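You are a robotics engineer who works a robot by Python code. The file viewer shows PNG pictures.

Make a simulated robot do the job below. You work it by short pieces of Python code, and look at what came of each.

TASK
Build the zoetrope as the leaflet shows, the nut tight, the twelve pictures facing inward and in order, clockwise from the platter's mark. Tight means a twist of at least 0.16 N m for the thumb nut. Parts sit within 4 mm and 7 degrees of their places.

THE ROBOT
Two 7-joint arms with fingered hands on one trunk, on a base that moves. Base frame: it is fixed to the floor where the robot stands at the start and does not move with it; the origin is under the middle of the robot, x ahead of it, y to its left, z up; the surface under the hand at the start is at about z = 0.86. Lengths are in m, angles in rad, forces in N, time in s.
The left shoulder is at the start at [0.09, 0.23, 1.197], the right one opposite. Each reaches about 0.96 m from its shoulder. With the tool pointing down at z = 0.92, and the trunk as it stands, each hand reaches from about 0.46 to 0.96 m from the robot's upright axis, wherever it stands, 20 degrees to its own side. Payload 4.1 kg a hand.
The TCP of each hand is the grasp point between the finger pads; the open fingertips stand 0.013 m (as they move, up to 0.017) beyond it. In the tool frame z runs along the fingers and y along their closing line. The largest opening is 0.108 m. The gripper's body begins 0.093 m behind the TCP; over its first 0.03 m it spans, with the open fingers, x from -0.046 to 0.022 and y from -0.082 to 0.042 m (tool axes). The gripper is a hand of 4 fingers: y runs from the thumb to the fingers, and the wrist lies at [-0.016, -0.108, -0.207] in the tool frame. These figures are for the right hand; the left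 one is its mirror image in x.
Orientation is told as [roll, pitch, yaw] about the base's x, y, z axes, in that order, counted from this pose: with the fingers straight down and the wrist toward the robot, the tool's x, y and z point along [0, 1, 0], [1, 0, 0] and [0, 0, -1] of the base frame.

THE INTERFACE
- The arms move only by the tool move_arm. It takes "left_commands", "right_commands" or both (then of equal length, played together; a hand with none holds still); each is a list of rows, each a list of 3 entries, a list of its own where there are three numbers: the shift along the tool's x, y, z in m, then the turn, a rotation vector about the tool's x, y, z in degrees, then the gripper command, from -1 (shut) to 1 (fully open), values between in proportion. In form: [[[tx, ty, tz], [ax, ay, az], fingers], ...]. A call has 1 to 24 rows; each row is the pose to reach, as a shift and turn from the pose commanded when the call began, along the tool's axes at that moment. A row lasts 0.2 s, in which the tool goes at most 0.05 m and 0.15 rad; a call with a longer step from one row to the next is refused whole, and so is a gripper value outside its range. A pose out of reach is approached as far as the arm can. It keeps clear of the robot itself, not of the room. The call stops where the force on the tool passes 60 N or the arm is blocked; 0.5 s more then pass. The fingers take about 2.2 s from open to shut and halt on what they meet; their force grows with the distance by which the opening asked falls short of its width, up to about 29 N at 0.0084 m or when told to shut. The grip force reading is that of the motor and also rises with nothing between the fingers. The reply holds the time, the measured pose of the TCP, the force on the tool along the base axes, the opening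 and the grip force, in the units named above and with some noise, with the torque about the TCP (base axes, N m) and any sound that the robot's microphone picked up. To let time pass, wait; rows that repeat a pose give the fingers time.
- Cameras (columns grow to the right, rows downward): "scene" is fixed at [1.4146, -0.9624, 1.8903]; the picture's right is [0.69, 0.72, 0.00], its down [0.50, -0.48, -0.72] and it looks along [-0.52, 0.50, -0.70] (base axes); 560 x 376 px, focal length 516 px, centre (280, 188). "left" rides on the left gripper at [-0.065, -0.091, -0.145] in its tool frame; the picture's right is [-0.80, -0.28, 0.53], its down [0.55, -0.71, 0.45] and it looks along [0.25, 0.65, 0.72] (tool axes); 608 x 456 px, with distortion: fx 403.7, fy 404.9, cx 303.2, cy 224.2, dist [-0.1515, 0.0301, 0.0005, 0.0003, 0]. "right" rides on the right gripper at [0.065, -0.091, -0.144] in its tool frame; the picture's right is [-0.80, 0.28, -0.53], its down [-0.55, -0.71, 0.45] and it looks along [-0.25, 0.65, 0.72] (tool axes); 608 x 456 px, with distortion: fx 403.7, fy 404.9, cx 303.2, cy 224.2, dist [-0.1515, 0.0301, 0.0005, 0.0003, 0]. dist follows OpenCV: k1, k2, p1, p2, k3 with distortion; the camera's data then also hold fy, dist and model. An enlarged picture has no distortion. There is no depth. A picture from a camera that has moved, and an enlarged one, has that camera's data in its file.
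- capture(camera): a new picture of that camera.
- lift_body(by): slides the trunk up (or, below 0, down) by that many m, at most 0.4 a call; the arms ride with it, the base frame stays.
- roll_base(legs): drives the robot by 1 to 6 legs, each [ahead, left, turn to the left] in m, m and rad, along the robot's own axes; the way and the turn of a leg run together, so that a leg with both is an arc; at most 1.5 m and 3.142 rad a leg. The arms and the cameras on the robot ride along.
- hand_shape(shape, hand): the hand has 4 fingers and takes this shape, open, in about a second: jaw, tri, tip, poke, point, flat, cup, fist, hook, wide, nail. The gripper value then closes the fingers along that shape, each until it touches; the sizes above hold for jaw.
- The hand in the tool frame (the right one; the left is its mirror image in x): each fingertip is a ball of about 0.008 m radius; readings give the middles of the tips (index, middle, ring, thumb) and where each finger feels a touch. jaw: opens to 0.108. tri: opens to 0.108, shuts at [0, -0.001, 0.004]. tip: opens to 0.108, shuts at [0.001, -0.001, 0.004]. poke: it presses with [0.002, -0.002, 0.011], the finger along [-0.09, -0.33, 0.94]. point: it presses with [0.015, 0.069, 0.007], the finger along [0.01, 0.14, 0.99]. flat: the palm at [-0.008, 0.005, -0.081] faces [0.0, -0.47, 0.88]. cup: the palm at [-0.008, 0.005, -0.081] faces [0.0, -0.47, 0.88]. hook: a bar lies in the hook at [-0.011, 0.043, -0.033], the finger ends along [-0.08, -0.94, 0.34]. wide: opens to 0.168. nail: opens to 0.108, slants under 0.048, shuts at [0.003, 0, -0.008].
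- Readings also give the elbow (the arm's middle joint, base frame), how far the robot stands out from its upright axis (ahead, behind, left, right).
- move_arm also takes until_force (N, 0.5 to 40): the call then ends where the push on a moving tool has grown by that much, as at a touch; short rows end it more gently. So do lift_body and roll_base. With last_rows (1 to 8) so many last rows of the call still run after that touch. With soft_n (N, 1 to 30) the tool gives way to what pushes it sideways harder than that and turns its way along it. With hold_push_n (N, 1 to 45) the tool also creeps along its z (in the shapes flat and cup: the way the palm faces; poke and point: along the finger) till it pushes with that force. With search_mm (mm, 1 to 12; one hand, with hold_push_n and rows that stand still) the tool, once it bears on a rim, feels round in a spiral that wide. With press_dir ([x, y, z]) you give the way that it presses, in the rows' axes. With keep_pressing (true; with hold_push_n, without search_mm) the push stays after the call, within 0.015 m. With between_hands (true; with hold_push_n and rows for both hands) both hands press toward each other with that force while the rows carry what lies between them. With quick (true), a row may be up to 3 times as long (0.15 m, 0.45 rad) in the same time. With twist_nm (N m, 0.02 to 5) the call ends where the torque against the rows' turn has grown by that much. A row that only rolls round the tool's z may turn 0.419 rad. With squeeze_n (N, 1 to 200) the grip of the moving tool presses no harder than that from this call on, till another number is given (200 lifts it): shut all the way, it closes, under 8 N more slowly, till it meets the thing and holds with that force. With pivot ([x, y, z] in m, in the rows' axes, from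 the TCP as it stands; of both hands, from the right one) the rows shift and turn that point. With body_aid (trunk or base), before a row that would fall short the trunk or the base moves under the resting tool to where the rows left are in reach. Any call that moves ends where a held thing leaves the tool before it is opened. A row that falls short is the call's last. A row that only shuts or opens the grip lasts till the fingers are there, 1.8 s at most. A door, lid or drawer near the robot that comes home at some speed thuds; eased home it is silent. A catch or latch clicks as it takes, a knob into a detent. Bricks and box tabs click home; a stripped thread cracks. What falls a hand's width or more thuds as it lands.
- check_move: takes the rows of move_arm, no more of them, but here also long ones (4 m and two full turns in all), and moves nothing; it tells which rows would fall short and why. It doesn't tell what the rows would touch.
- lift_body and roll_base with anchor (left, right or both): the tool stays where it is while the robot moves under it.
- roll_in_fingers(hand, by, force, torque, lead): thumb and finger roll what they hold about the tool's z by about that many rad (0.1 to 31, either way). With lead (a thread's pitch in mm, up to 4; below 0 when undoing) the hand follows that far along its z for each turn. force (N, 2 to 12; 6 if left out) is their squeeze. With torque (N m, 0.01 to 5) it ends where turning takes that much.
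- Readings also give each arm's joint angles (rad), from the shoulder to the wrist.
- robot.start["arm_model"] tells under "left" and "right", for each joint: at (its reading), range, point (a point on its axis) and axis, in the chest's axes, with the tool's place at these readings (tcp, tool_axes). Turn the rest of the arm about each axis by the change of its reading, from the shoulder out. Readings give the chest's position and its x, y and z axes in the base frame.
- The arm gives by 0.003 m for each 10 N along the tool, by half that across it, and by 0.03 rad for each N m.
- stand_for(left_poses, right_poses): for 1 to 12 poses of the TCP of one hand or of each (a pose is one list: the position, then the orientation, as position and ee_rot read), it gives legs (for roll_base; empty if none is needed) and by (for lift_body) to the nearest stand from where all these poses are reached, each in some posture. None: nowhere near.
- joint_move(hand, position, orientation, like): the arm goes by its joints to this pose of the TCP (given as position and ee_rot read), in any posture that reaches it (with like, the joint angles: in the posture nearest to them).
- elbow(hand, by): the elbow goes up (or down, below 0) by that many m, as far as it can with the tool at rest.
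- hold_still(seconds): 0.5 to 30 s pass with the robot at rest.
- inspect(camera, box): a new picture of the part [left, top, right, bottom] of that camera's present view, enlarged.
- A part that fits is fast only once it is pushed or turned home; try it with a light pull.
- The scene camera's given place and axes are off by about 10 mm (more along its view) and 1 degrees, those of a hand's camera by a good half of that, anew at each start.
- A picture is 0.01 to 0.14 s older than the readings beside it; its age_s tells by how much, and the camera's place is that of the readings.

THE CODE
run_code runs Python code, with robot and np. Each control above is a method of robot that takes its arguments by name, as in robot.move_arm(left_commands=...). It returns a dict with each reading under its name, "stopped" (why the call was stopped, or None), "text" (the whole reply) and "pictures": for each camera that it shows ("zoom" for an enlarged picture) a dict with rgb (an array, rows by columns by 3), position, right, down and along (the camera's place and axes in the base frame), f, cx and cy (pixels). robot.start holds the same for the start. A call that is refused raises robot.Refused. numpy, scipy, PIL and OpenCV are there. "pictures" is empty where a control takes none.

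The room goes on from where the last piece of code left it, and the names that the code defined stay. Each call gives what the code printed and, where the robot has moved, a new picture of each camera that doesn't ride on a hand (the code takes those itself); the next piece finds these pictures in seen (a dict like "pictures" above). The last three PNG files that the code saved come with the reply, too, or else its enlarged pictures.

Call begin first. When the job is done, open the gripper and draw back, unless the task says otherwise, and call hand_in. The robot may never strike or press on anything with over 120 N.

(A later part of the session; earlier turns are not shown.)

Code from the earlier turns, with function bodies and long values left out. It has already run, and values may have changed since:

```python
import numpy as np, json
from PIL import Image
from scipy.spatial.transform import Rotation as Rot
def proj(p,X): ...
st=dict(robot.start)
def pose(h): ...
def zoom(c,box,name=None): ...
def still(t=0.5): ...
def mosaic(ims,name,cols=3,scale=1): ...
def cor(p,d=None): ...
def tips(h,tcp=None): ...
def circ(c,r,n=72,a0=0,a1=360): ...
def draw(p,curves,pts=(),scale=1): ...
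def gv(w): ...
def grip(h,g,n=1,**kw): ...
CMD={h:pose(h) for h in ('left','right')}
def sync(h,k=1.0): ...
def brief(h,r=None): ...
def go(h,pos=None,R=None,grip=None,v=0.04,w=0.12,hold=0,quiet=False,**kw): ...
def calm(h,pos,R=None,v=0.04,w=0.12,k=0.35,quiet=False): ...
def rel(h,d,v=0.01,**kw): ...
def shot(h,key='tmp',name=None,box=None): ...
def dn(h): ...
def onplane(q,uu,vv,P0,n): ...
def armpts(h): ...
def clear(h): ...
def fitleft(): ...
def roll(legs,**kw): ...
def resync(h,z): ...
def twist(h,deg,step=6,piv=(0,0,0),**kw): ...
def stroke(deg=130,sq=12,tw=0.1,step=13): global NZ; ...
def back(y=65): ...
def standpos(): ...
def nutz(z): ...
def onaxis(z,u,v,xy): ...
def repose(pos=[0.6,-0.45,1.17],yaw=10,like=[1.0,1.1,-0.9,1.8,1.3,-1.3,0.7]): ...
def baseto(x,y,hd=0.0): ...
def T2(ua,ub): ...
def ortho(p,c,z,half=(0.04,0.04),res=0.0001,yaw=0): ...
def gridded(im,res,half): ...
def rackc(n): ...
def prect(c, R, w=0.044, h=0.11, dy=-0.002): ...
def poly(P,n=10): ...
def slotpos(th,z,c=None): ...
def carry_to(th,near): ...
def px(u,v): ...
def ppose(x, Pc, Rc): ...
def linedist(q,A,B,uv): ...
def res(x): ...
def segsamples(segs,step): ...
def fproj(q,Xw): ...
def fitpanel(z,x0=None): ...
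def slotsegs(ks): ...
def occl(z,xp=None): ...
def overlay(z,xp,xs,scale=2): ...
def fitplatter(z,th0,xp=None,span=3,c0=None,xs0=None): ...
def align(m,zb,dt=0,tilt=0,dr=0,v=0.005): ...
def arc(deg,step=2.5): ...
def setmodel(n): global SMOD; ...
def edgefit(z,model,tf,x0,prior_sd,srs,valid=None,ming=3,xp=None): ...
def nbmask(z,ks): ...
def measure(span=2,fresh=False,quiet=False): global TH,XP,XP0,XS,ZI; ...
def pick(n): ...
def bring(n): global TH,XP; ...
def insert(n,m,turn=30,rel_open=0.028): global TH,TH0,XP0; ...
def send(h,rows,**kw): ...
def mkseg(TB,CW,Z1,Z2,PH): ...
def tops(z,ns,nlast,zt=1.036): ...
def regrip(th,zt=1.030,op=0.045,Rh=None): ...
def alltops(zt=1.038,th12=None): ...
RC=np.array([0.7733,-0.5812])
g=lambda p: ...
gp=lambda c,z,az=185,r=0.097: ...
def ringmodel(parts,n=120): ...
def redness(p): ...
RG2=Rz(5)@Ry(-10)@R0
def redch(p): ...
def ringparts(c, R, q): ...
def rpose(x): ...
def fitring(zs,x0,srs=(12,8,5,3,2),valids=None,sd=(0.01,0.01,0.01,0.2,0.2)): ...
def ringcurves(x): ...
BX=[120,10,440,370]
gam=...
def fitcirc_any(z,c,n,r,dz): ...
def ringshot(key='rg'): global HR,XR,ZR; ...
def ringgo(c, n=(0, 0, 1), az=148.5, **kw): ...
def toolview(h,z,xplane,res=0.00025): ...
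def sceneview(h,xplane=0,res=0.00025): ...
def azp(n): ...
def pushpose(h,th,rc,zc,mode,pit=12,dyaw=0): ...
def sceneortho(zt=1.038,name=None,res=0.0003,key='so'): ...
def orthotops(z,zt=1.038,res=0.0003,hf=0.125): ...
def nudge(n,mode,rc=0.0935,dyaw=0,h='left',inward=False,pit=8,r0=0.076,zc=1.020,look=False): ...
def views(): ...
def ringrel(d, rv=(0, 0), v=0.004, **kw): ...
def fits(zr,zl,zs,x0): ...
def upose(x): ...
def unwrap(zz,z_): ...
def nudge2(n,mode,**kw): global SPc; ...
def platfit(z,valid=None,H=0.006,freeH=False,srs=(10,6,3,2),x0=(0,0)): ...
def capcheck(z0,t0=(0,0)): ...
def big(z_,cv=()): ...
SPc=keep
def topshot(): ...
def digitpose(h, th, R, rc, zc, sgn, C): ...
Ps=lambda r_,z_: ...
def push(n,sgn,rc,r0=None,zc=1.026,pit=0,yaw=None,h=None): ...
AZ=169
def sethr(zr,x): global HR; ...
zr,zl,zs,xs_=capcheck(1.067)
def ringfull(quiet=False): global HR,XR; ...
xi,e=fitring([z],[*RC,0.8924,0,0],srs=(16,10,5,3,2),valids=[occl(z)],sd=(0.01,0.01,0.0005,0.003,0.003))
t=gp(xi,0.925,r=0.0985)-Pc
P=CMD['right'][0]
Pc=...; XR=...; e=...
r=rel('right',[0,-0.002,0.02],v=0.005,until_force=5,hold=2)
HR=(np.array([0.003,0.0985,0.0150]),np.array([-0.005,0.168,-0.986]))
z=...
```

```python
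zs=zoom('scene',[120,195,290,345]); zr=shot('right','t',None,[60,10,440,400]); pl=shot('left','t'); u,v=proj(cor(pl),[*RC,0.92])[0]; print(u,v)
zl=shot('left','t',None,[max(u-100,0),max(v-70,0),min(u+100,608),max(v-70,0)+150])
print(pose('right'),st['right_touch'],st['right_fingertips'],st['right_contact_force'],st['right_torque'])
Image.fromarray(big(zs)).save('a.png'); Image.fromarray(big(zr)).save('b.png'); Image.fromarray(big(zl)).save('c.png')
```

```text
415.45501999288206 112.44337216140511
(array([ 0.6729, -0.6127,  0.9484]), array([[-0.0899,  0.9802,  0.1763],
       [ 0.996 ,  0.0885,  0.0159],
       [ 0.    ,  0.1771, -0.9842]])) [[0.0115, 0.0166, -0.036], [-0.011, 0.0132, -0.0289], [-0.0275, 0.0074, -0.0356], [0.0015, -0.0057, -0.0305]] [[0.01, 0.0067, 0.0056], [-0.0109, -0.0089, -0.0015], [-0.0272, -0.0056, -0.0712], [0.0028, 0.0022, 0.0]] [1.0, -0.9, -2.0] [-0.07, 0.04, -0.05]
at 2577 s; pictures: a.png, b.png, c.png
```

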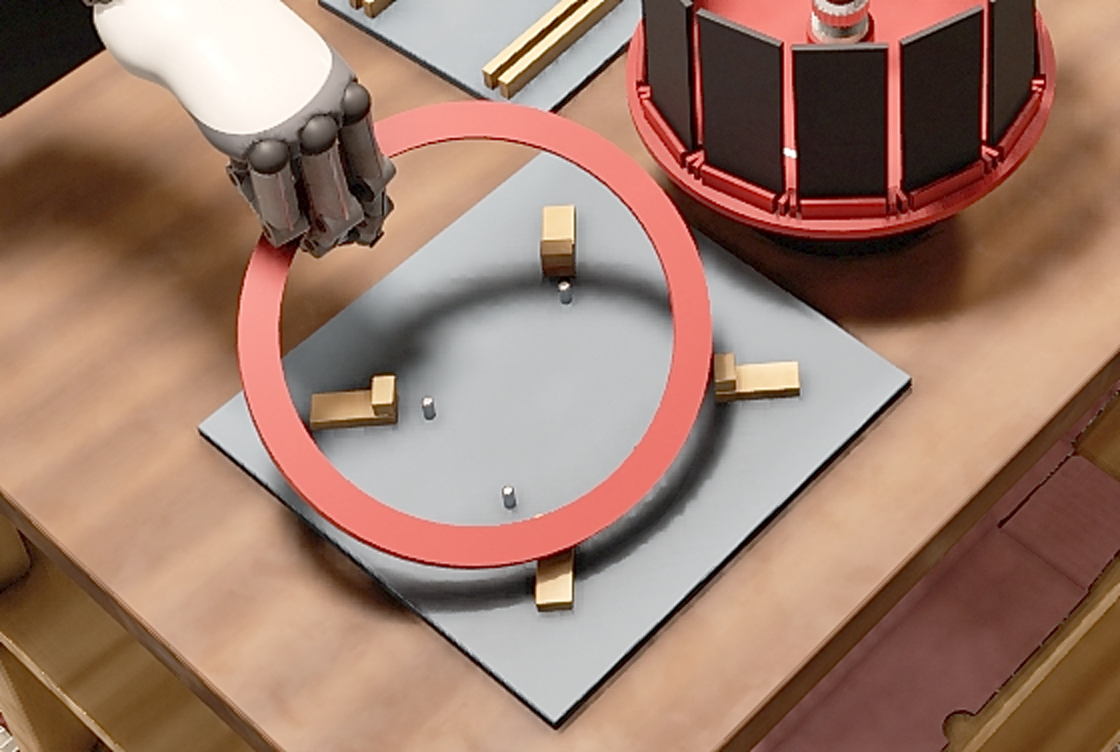

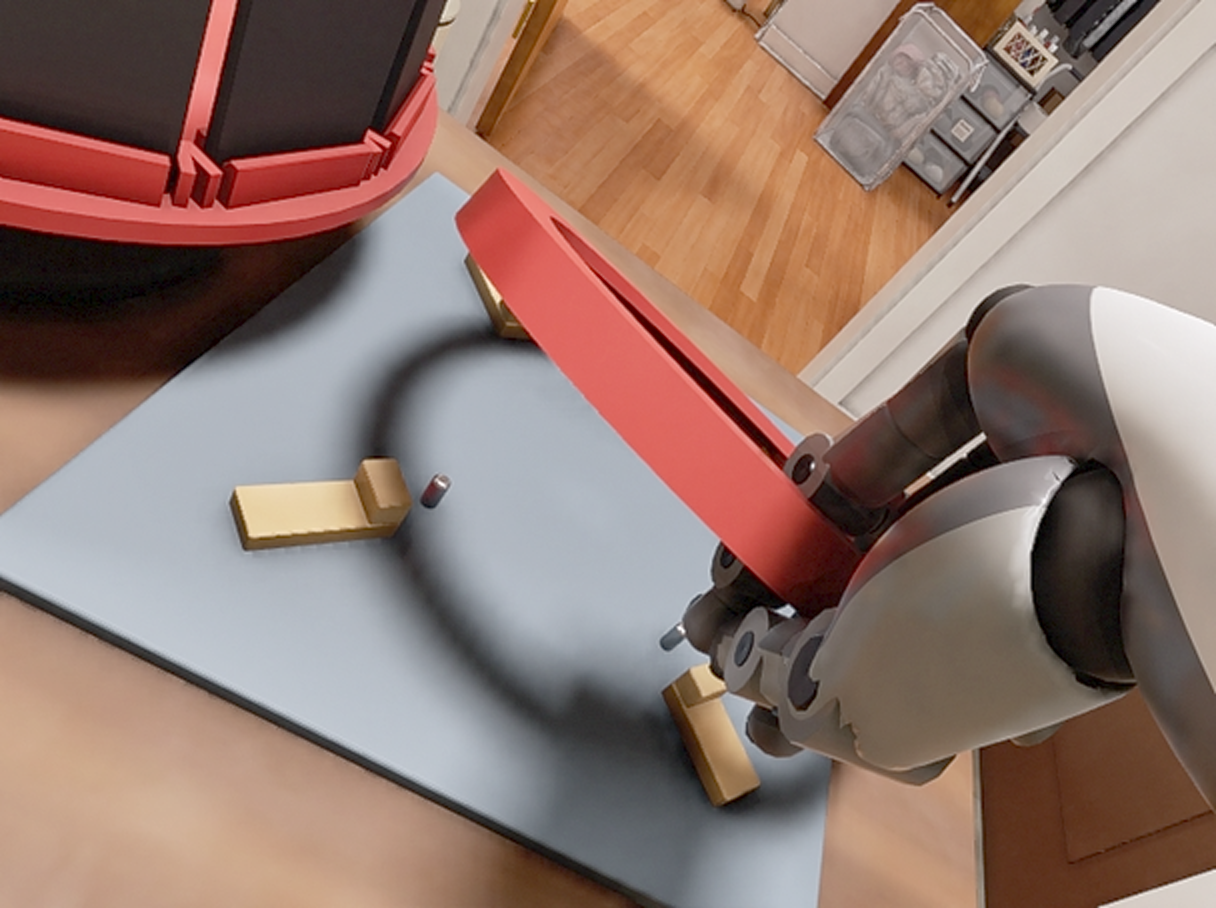

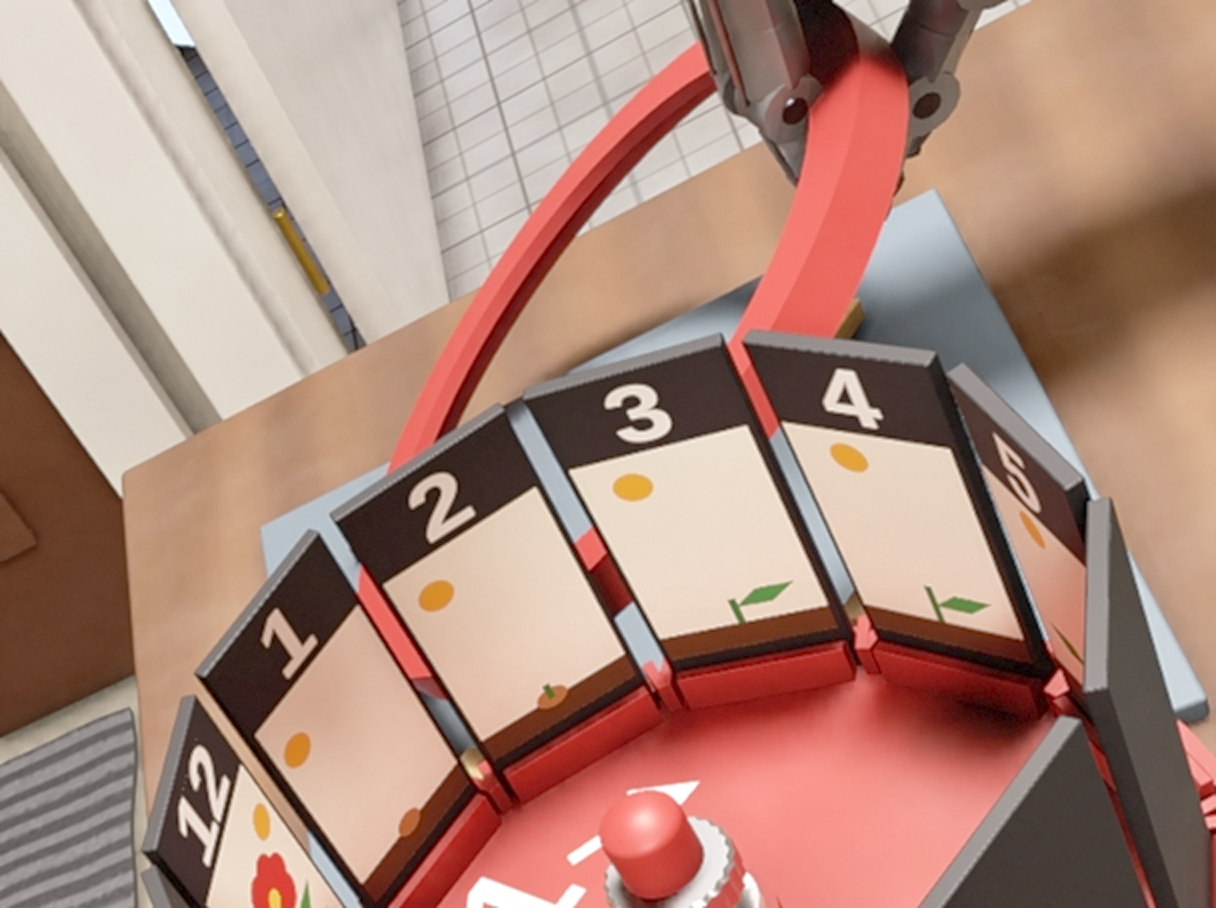

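```python
best=None
for dx in (-0.008,0,0.008):
  for dy in (-0.008,0,0.008):
    x,e=fitring([zs],[0.760+dx,-0.603+dy,0.938,0,np.radians(27)],srs=(20,12,6,3,2),sd=(0.01,0.01,0.004,0.2,0.2))
    if best is None or e[1]>best[1][1]: best=(x,e)
x,e=best; print(x[:3],np.degrees(x[3:]),e)
x,e=fitring([zs,zr],x,srs=(14,8,5,3),valids=[None,occl(zr)]); print(x[:3],np.degrees(x[3:]),e)
sethr(zr,x); XR=x
mosaic([draw(zs,ringcurves(x),[],1),draw(zr,ringcurves(x),[],1)],'a.png',2)
print(min(c[:,2].min() for c in ringcurves(x)))
```

```text
[ 0.7524 -0.5922  0.9334] [ 7.928  30.0939] (361, 348, 0.3)
[ 0.7525 -0.5925  0.9338] [ 9.6869 28.4416] (441, 333, 0.46)
in hand [14.9 77.7 28.5] [-0.203  0.604 -0.77 ]
0.8670505255560962
at 2577 s; pictures: a.png
```

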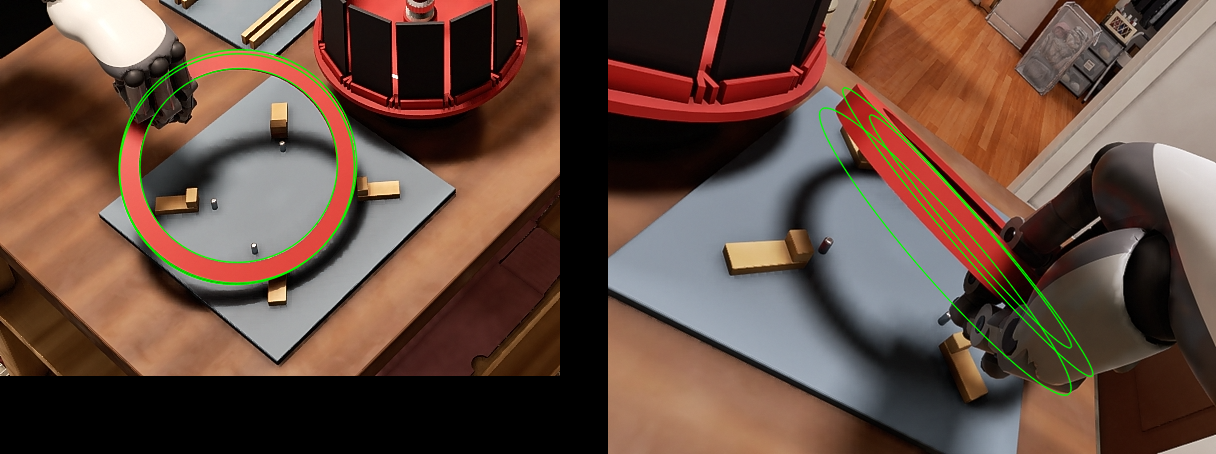

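```python
P,R=CMD['right']; HR=(R.T@(np.array([0.7585,-0.597,0.942])-pose('right')[0]),R.T@rpose([0,0,0,np.radians(8),np.radians(28)])[1][:,2])
piv=P+R@[0,0.005,-0.03]; A=Rot.from_rotvec(np.radians([-8,-22,0])).as_matrix()
r=go('right',piv+[0,-0.005,-0.012]+A@(P-piv),A@R,v=0.006,w=0.04,hold=3); print(st['right_touch'],st['right_joint angles'])
def scenering(x0):
    zs=zoom('scene',[120,195,290,345]); best=None; b=np.array([-0.0062,0.0052,-0.0088])
    for d in ([0,0],[0.008,0],[-0.008,0],[0,0.008],[0,-0.008]):
        x,e=fitring([zs],[*(x0[:3]+b+[*d,0]),*x0[3:]],srs=(20,12,6,3,2),sd=(0.01,0.01,0.004,0.2,0.2))
        if best is None or e[1]>best[1][1]: best=(x,e)
    x,e=best; im=draw(zs,ringcurves(x)+[circ([*RC,0.877]+b*0,0.1065)],[],2); x=x.copy(); x[:3]-=b; print(x[:3],np.degrees(x[3:]),e); return x,im
P,R=pose('right'); n=R@HR[1]; x,im=scenering(np.array([*(P+R@HR[0]),-n[1],n[0]]))
Image.fromarray(im).save('a.png'); zr=shot('right','t',None,[60,10,440,400]); Image.fromarray(draw(zr,ringcurves(x),[],1)).save('b.png')
```

```text
r t 2580.0 p [ 0.6831 -0.6223  0.9382] d [-0.9 -0.5  0.3] rot [-0.202 -0.539  0.157] F [ 0.1 -0.7 -1. ] T [-0.05 -0.03 -0.03] w 0.0 gf 25.1
[[0.0148, 0.0143, -0.0369], None, [-0.0261, 0.0079, -0.0368], [0.0022, -0.0087, -0.038]] [1.351, 0.962, -1.785, 2.124, 0.003, -1.351, 1.84]
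[ 0.7575 -0.5996  0.9401] [-2.8433 26.0892] (401, 377, 0.29)
at 2580 s; pictures: scene, a.png, b.png
```

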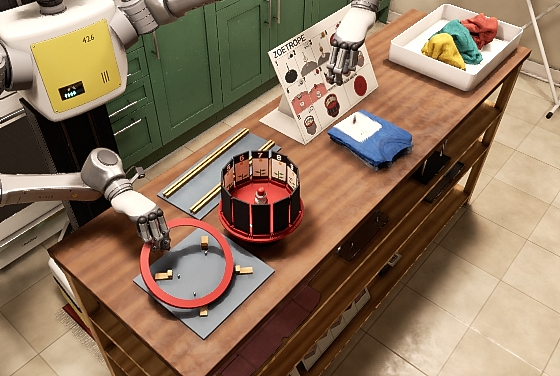

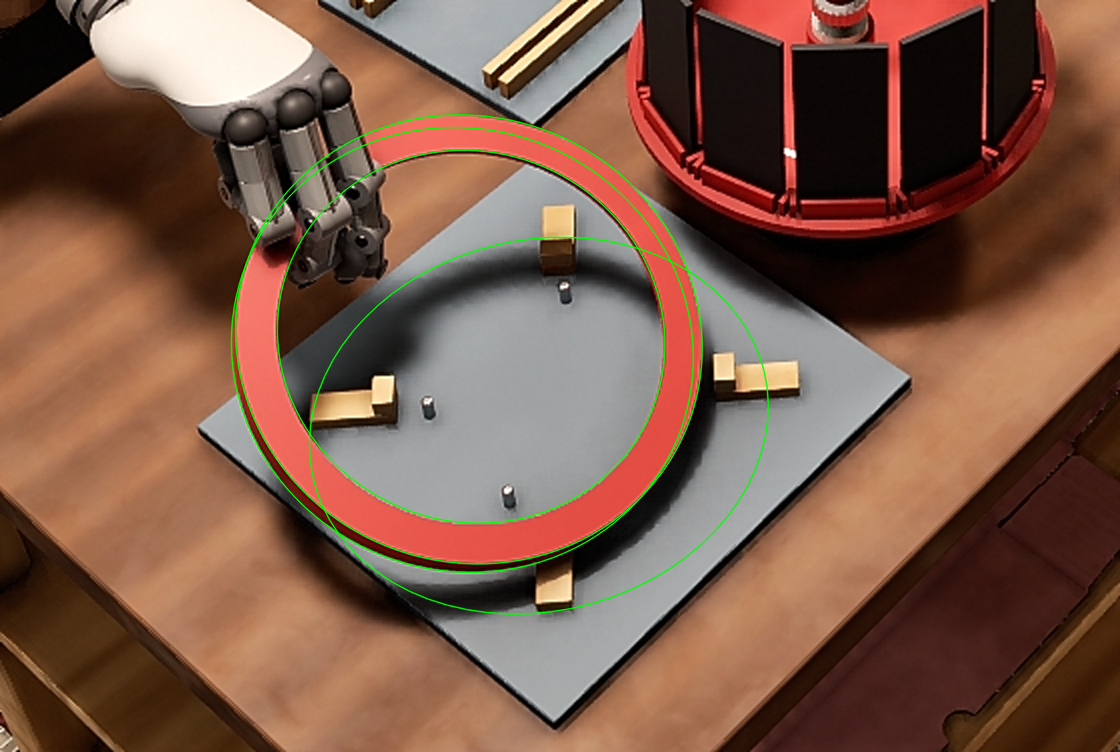

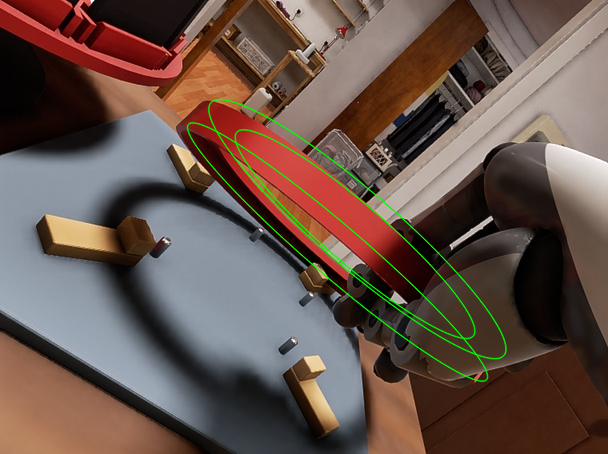

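```python
P,R=CMD['right']; hb=np.array([0,0.004,-0.036]); print(P+R@hb)
Rn=Rot.from_rotvec(np.radians([-6,0,0])).as_matrix()@RG2
r=go('right',np.array([0.678,-0.597,0.972])-Rn@hb,Rn,v=0.004,w=0.04,hold=1,until_force=6)
r=go('right',np.array([0.678,-0.597,0.935])-Rn@hb,Rn,v=0.003,hold=2,until_force=4); print(st['right_touch'])
x,im=scenering(np.array([0.772,-0.582,0.915,0,np.radians(14)]))
Image.fromarray(im).save('a.png'); zr=shot('right','t',None,[60,10,440,400]); Image.fromarray(draw(zr,ringcurves(x),[],1)).save('b.png')
```

```text
[ 0.6683 -0.6171  0.9702]
r t 2582.7 p [ 0.68   -0.601   0.9367] d [-0.3 -0.4  0.7] rot [-0.108 -0.162  0.108] F [ 1.5 -0.1 -1.5] T [-0.07  0.04 -0.04] w 0.0 gf 25.2
r t 2586.2 p [ 0.6802 -0.6006  0.8993] d [-0.1 -0.   0.3] rot [-0.108 -0.164  0.108] F [ 0.2  0.2 -0.2] T [-0.11 -0.05 -0.01] w 0.0 gf 25.2
[[0.0138, 0.0152, -0.0523], None, [-0.0274, 0.0138, -0.0323], [0.0017, -0.0045, -0.0373]]
[ 0.7713 -0.5724  0.9315] [17.6129 15.8187] (361, 337, 0.29)
at 2586 s; pictures: scene, a.png, b.png
```

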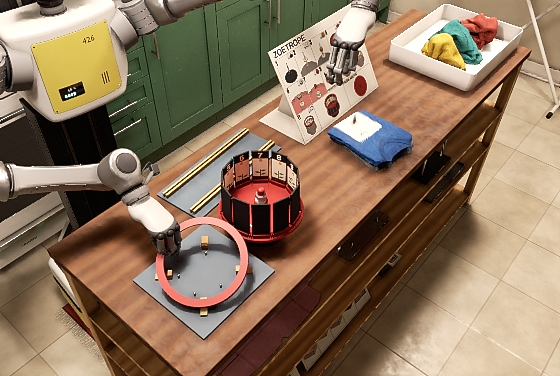

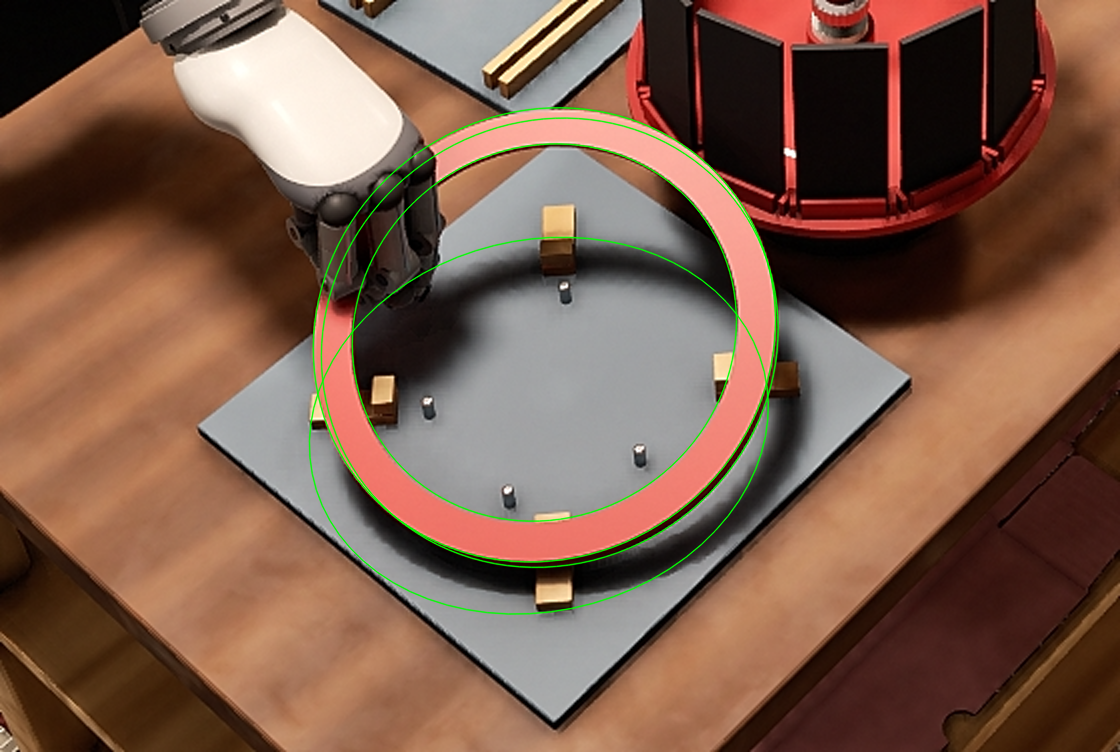

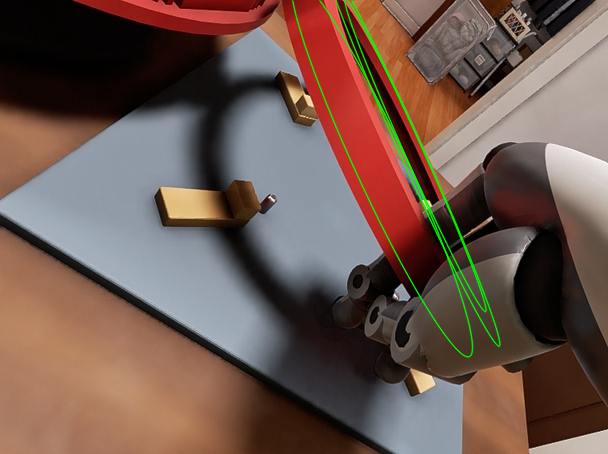

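```python
r=rel('right',[0.0,-0.016,0],v=0.002,hold=2,until_force=6)
x,im0=scenering(x+[0,-0.008,0,0,0])
P,R=CMD['right']; piv=P+R@hb; A=Rot.from_rotvec(np.radians([-5,0,0])).as_matrix()
r=go('right',piv+[0,-0.002,-0.006]+A@(P-piv),A@R,v=0.002,w=0.01,hold=2,until_force=4); print(st['right_touch'],tips('right'))
x,im=scenering(x+[0,0,-0.008,np.radians(-6),0])
mosaic([im0,im],'a.png',1,0.7); zr=shot('right','t'); Image.fromarray(draw(zr,ringcurves(x),[],1)).save('b.png')
```

```text
r t 2588.9 p [ 0.681  -0.6173  0.8975] d [ 0.7 -0.7 -1.5] rot [-0.108 -0.164  0.11 ] F [-0.3  0.5  0.2] T [-0.01 -0.05  0.01] w 0.0 gf 25.3
[ 0.7703 -0.5824  0.9338] [17.9192 16.6227] (358, 323, 0.3)
r t 2591.6 p [ 0.6814 -0.6229  0.8929] d [ 1.1 -1.2 -0.6] rot [-0.194 -0.145  0.122] F [0.  0.6 0.1] T [-0.02 -0.03  0.05] w 0.0 gf 25.2
[None, None, [-0.0269, 0.0124, -0.0332], [0.0032, -0.0047, -0.0368]] [[ 0.6849 -0.6087  0.8869]
 [ 0.6691 -0.635   0.8957]
 [ 0.6678 -0.6376  0.9661]
 [ 0.6869 -0.6186  0.8953]]
[ 0.7719 -0.5849  0.9344] [19.0741 22.6835] (274, 223, 0.55)
at 2592 s; pictures: scene, a.png, b.png
```

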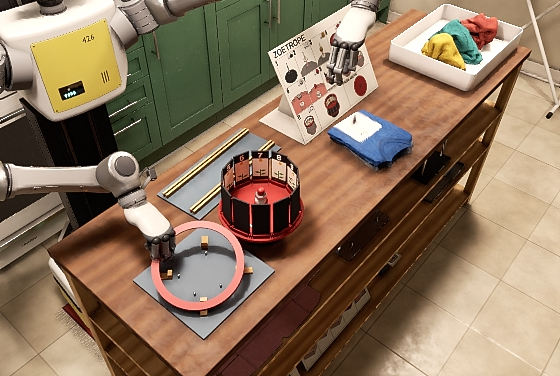

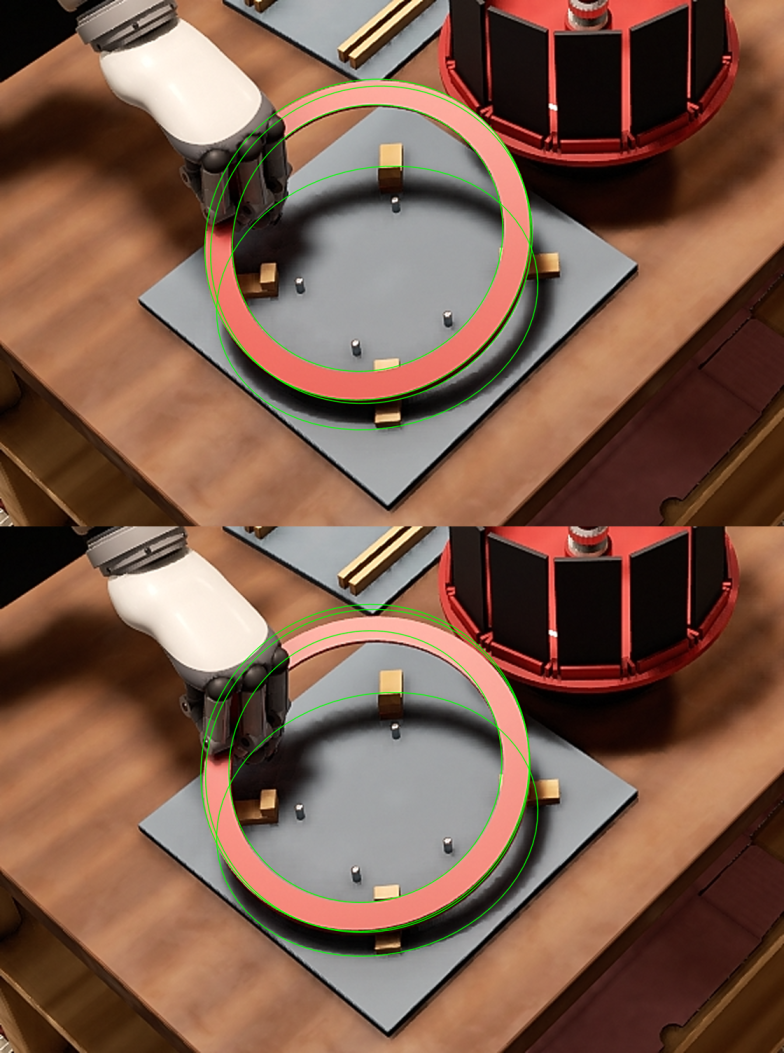

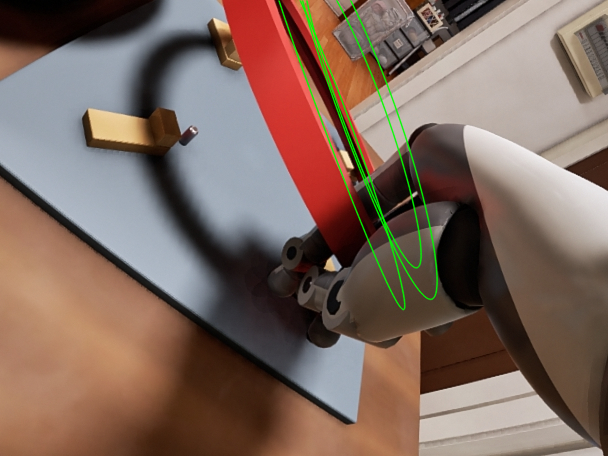

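```python
r=rel('right',[0.002,0,-0.005],v=0.002,hold=1,until_force=3)
gs=np.linspace(gv(0.0035),gv(0.036),24)
r=send('right',[[[0,0,0],[0,0,0],float(g_)] for g_ in gs],squeeze_n=10); brief('right'); print(r.get('right_touch'),r['right_fingertips'])
still(1.0)
x,im=scenering(np.array([*RC,0.895,0,0]))
Image.fromarray(im).save('a.png'); zr=shot('right','t'); Image.fromarray(draw(zr,ringcurves(x),[],1)).save('b.png')
```

```text
r t 2592.9 p [ 0.6808 -0.6232  0.8881] d [-1.5 -1.5 -0.4] rot [-0.194 -0.147  0.122] F [0.2 0.1 0. ] T [ 0.01 -0.03  0.02] w 0.0 gf 25.2
r t 2598.6 p [ 0.6811 -0.6237  0.8885] d [-1.2 -2.   0. ] rot [-0.193 -0.15   0.119] F [-1.5 -1.4  1.1] T [ 0.01 -0.03 -0.04] w 0.0366 gf 0.1
[None, [-0.0086, 0.033, 0.0093], None, None] [[0.0088, 0.025, 0.0041], [-0.0088, 0.027, 0.0038], [-0.027, -0.0076, -0.0587], [-0.0018, -0.0258, 0.0033]]
[ 0.7786 -0.5865  0.8933] [0.3772 0.8326] (422, 409, 0.23)
at 2600 s; pictures: scene, a.png, b.png
```

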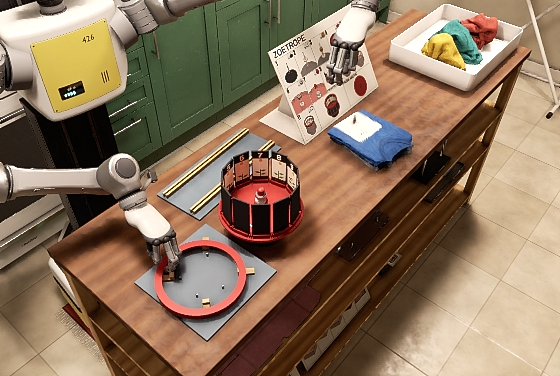

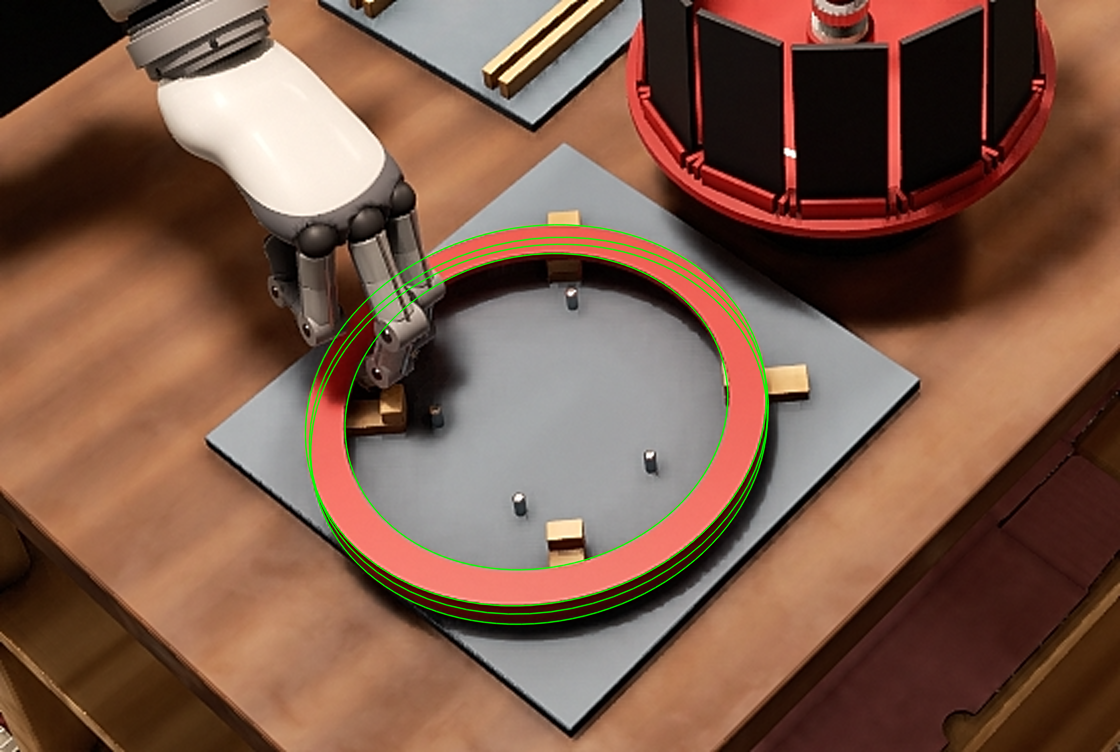

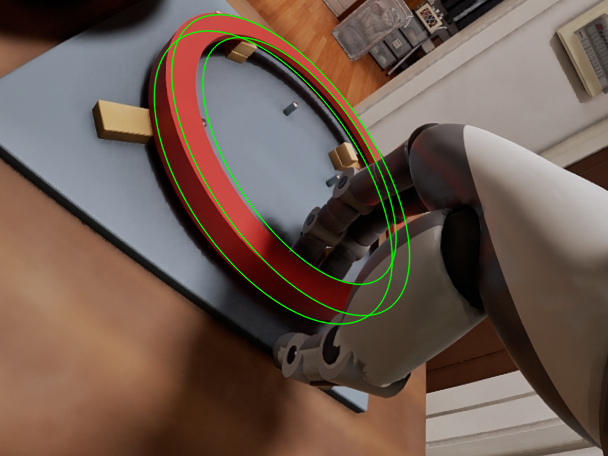

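```python
r=rel('right',[-0.003,0,0.004],v=0.002,quiet=True)
r=rel('right',[0,0,0.04],v=0.006,until_force=4)
RC2=np.array([0.776,-0.585])
r=calm('right',gp(RC2,0.925,r=0.0975),RG2,v=0.01,k=0.6)
z=shot('right','rg1',None,BX); Pc,Rc=z['ctcp']
xi,e=fitring([z],[*RC2,0.8924,0,0],srs=(20,12,6,3,2),valids=[occl(z)],sd=(0.01,0.01,0.0005,0.003,0.003)); print(xi,e,Pc)
assert e[1]>150 and np.linalg.norm(xi[:2]-RC2)<0.009
t=gp(xi,0.925,r=0.0985)-Pc; P=CMD['right'][0]
r=go('right',[P[0]+t[0],P[1]+t[1],0.8910],None,v=0.004,until_force=3,hold=2)
for it in range(3):
    z=shot('right','rg5',None,BX); XR,e=fitring([z],[*xi[:3],0,0],valids=[occl(z)]); Pc,Rc=z['ctcp']; ih=Rc.T@(XR[:3]-Pc); print('rest',XR,e,ih)
    d=ih-[0.0015,0.0992,0.0170]
    if abs(d[2])<0.0006 and abs(d[:2]).max()<0.0015: break
    r=go('right',CMD['right'][0]+Rc@d*0.8,None,v=0.001,hold=3,quiet=True)
r=send('right',[[[0,0,0],[0,0,0],-1]]*4,squeeze_n=14); brief('right'); print(r.get('right_touch'),r['right_fingertips'])
HR=(ih,Rc.T@[0,0,1.]); z=ringfull()
Image.fromarray(draw(z,ringcurves(XR)[:2],[],1)).save('b.png')
```

```text
r t 2602.5 p [ 0.6778 -0.6214  0.9318] d [-1.5  0.3 -0.7] rot [-0.193 -0.15   0.119] F [ 0.4 -0.2 -0.6] T [0.   0.   0.02] w 0.0359 gf 0.1
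r t 2604.3 p [ 0.6783 -0.5929  0.9259] d [-0.6  0.6  0.9] rot [-0.001 -0.175  0.089] F [ 0.3 -0.5  0.9] T [-0.02 -0.02 -0.02] w 0.0359 gf 0.0
[ 0.7778 -0.5855  0.8921 -0.0014 -0.0023] (214, 211, 0.36) [ 0.6782 -0.5944  0.9261]
r t 2606.6 p [ 0.6813 -0.595   0.8905] d [ 1.4 -2.2 -0.5] rot [-0.001 -0.175  0.089] F [ 0.1 -0.5 -0.6] T [ 0.01 -0.01  0.  ] w 0.0359 gf 0.1
rest [ 0.7795 -0.5846  0.8911 -0.0041 -0.009 ] (201, 199, 0.26) [0.0009 0.0987 0.0165]
r t 2608.7 p [ 0.6813 -0.5951  0.8905] d [ 1.4 -2.3 -0.5] rot [-0.001 -0.175  0.089] F [-0.4  0.6  0.7] T [0.03 0.05 0.02] w 0.011 gf 14.3
[[0.0095, 0.0074, 0.0039], [-0.0093, 0.0056, 0.0027], None, [-0.0003, -0.0106, 0.0036]] [[0.0101, 0.0118, 0.0034], [-0.0088, 0.0106, 0.0042], [-0.0273, -0.0069, -0.0652], [0.0003, -0.0154, 0.0027]]
2608.7 ring c-SP [  36.5 -223.3] z 0.891 tilt [-0.08 -0.63] (202, 202, 0.25) hand [ 1.1 97.1 16.3] [ 0.     0.165 -0.986] w 0.011 14.3
at 2609 s; pictures: scene, b.png
```

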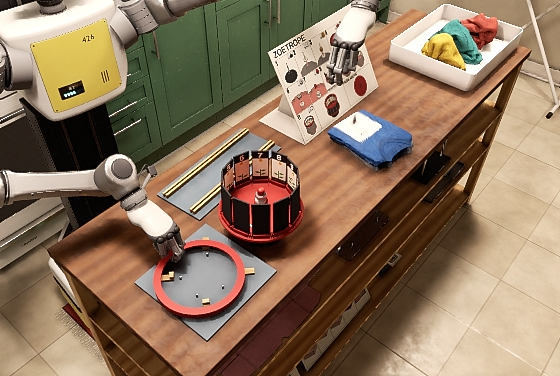

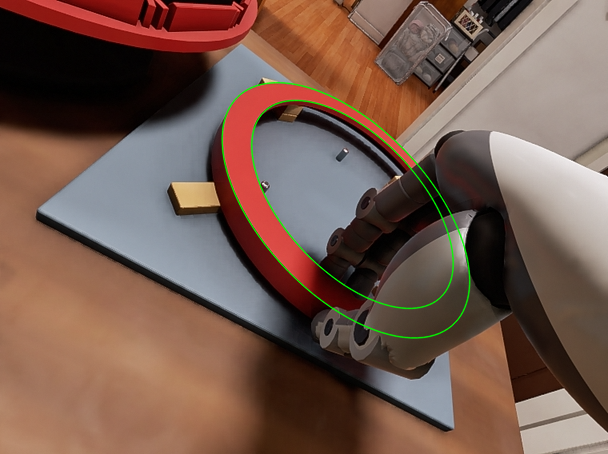

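```python
r=rel('right',[0,0,0.018],v=0.004,until_force=5,hold=2); z=ringfull()
still(2); z=ringfull()
for d in ([0,-0.004,0.0],[0,0.004,0],[-0.004,0,0],[0.004,0,0]):
    if st['right_gripper_width']<0.008: break
    rel('right',d,v=0.004,hold=2,quiet=True); z=ringfull()
Image.fromarray(draw(z,ringcurves(XR)[:2],[],1)).save('b.png')
```

```text
r t 2610.6 p [ 0.6787 -0.5943  0.9076] d [-1.2 -1.5 -1.4] rot [-0.001 -0.173  0.089] F [-0.7  0.4 -0.8] T [-0.03  0.06  0.  ] w 0.0106 gf 14.0
2610.6 ring c-SP [  35.4 -221.8] z 0.9032 tilt [-2.56  1.72] (206, 204, 0.26) hand [ 2.2 96.  20.4] [ 0.038  0.205 -0.978] w 0.0106 14.0
2612.6 ring c-SP [  35.1 -219.2] z 0.9048 tilt [-0.98  0.59] (210, 210, 0.26) hand [ 4.8 96.3 18.7] [ 0.013  0.183 -0.983] w 0.0086 14.1
2613.9 ring c-SP [  36.1 -224.1] z 0.9033 tilt [-0.82  2.22] (208, 208, 0.25) hand [ 4.  95.7 20.9] [ 0.007  0.212 -0.977] w 0.0107 14.3
2615.2 ring c-SP [  36.  -219.5] z 0.9043 tilt [-0.18  1.77] (209, 209, 0.26) hand [ 3.7 96.  20.4] [-0.001  0.203 -0.979] w 0.0112 13.5
2616.5 ring c-SP [  31.9 -219.7] z 0.9058 tilt [-0.25  1.8 ] (209, 209, 0.25) hand [ 3.7 95.9 20.3] [-0.001  0.204 -0.979] w 0.0112 13.8
2617.8 ring c-SP [  34.4 -219.3] z 0.9043 tilt [-0.32  1.64] (212, 212, 0.25) hand [ 6.  95.5 19.6] [ 0.    0.2  -0.98] w 0.0109 14.1
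at 2618 s; pictures: scene, b.png
```

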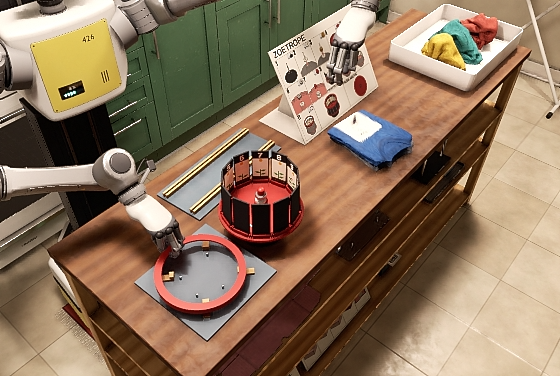

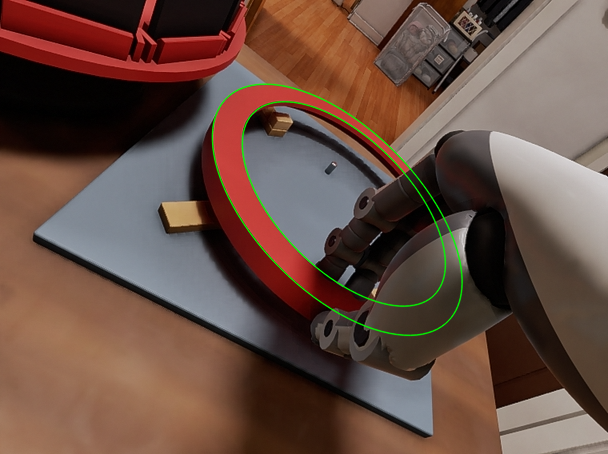

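```python
r=rel('right',[-0.005,-0.02,0.05],v=0.012,quiet=True); z=ringfull(); assert st['right_gripper_width']>0.008
r=rel('right',[0,0,0.17],v=0.025,quiet=True); z=ringfull(); assert st['right_gripper_width']>0.008
SPT=SPc+[0.0015,0.0]
r=ringgo([*SPT,1.12],az=AZ,v=0.025,w=0.08,hold=1,quiet=True); sync('right',0.5); z=ringfull()
r=ringgo([*SPT,1.082],az=AZ,v=0.010,hold=2); sync('right',0.5); z=ringfull()
d=np.array([*SPT,1.069])-XR[:3]
r=ringrel(d,-np.degrees(XR[3:]),hold=3); z=ringfull()
zr,zl,zs,xs_=capcheck(1.069,np.degrees(XR[3:]))
```

```text
2619.3 ring c-SP [  31.6 -240.2] z 0.9518 tilt [0.36 1.72] (211, 211, 0.25) hand [ 4.8 96.1 20.5] [-0.011  0.201 -0.979] w 0.0109 13.9
2621.2 ring c-SP [  34.2 -240.9] z 1.1233 tilt [0.49 0.42] (207, 207, 0.24) hand [ 1.5 97.4 19.6] [-0.012  0.177 -0.984] w 0.01 13.9
2624.1 ring c-SP [3.5 3.2] z 1.1174 tilt [0.11 0.3 ] (194, 194, 0.23) hand [ 5.7 97.5 20. ] [-0.012  0.181 -0.983] w 0.0099 13.3
r t 2625.8 p [ 0.6451 -0.3406  1.0829] d [-0.   1.7 -1.2] rot [-0.018 -0.185 -0.245] F [-0.4 -0.1 -0.3] T [ 0.01  0.04 -0.03] w 0.0099 gf 14.1
2625.8 ring c-SP [-0.7  2.6] z 1.0823 tilt [-0.26  0.23] (193, 181, 0.26) hand [ 5.5 95.8 18.5] [-0.013  0.185 -0.983] w 0.0099 14.1
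r t 2627.7 p [ 0.6483 -0.3441  1.0696] d [ 1.  -0.1 -0.2] rot [-0.018 -0.185 -0.245] F [-0.6 -0.4 -0.9] T [-0.01  0.06  0.  ] w 0.0099 gf 14.1
2627.7 ring c-SP [ 1.6 -2.7] z 1.0667 tilt [-0.   0.3] (197, 197, 0.26) hand [ 5.4 95.  17.9] [-0.014  0.187 -0.982] w 0.0099 14.1
right [ 1.5 -2.7] 1.0667 [-0.   0.3] (197, 197, 0.26)
left [ 0.3 -1. ] 1.0713 [-0.09  0.37] (351, 340, 0.25)
scene [-4.3  2.1] 1.0619 [-0.03  0.57] (398, 386, 0.26)
image right = azimuth -122 ring [ 1.5 -2.7]
image right = azimuth -163 ring [ 0.3 -1. ]
image right = azimuth 49 ring [ 1.5 -2.9]
at 2628 s; pictures: scene, a.png, b.png
```

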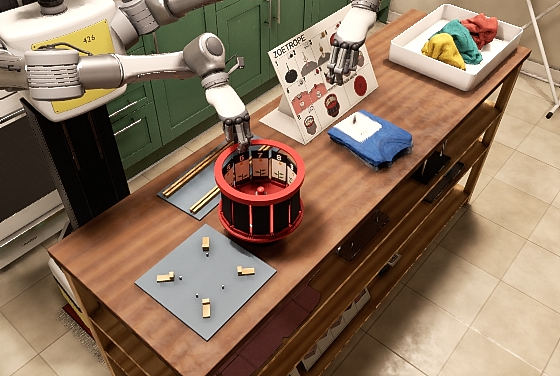

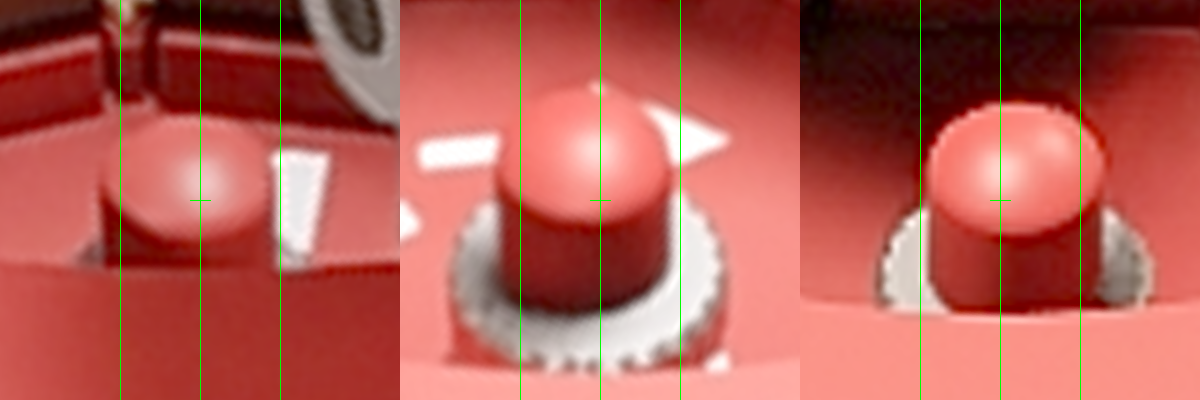

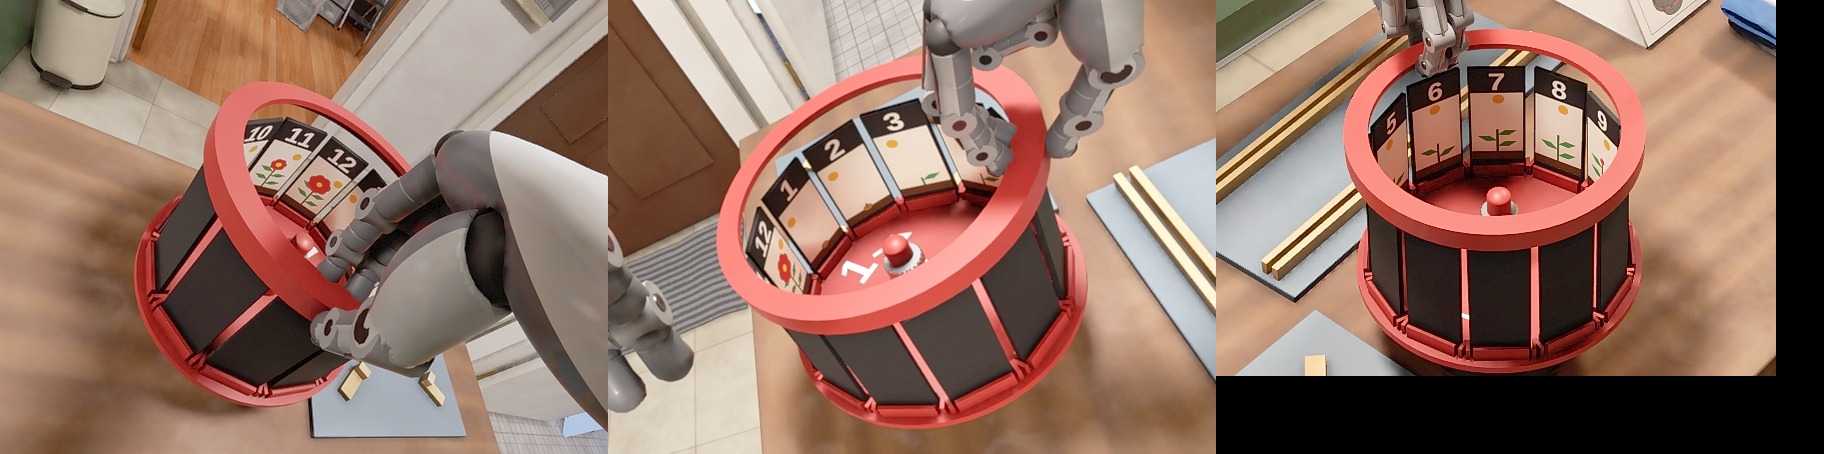

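```python
r=ringrel([0.0009,0.0004,-0.007],(0,-0.3),v=0.0015,hold=1); z=ringfull()
assert np.linalg.norm(XR[:2]-SPc-[0.0015,-0.0012])<0.004
r=ringrel([0,0,-0.009],v=0.001,hold=2,until_force=3); z=ringfull()
zr,zl,zs,xs_=capcheck(1.053,np.degrees(XR[3:]))
mosaic([gam(zl),gam(zs),gam(zr)],'b.png',2)
```

```text
r t 2629.6 p [ 0.6502 -0.3444  1.0626] d [ 2.  -0.8  0.2] rot [-0.008 -0.188 -0.247] F [-0.4  0.1 -0.6] T [0.03 0.03 0.  ] w 0.0099 gf 13.7
2629.6 ring c-SP [ 4.1 -1.9] z 1.062 tilt [ 0.19 -0.18] (199, 198, 0.26) hand [ 5.4 95.  17.9] [-0.015  0.187 -0.982] w 0.0099 13.7
r t 2632.3 p [ 0.648  -0.3434  1.0525] d [-0.2  0.2 -0.9] rot [-0.008 -0.188 -0.247] F [-0.4 -0.2 -0.6] T [0.02 0.07 0.01] w 0.0093 gf 13.8
2632.3 ring c-SP [3.1 0.8] z 1.0523 tilt [1.21 0.21] (198, 195, 0.25) hand [ 6.2 94.8 18.6] [-0.029  0.196 -0.98 ] w 0.0093 13.8
right [3.1 0.8] 1.0523 [1.21 0.2 ] (198, 195, 0.26)
left [1.5 0.7] 1.055 [1.14 0.29] (347, 328, 0.25)
scene [-3.5  4.4] 1.0454 [1.27 0.57] (391, 377, 0.26)
image right = azimuth -121 ring [3.1 0.8]
image right = azimuth -163 ring [1.5 0.7]
image right = azimuth 49 ring [ 3.  -1.2]
at 2632 s; pictures: scene, a.png, b.png
```

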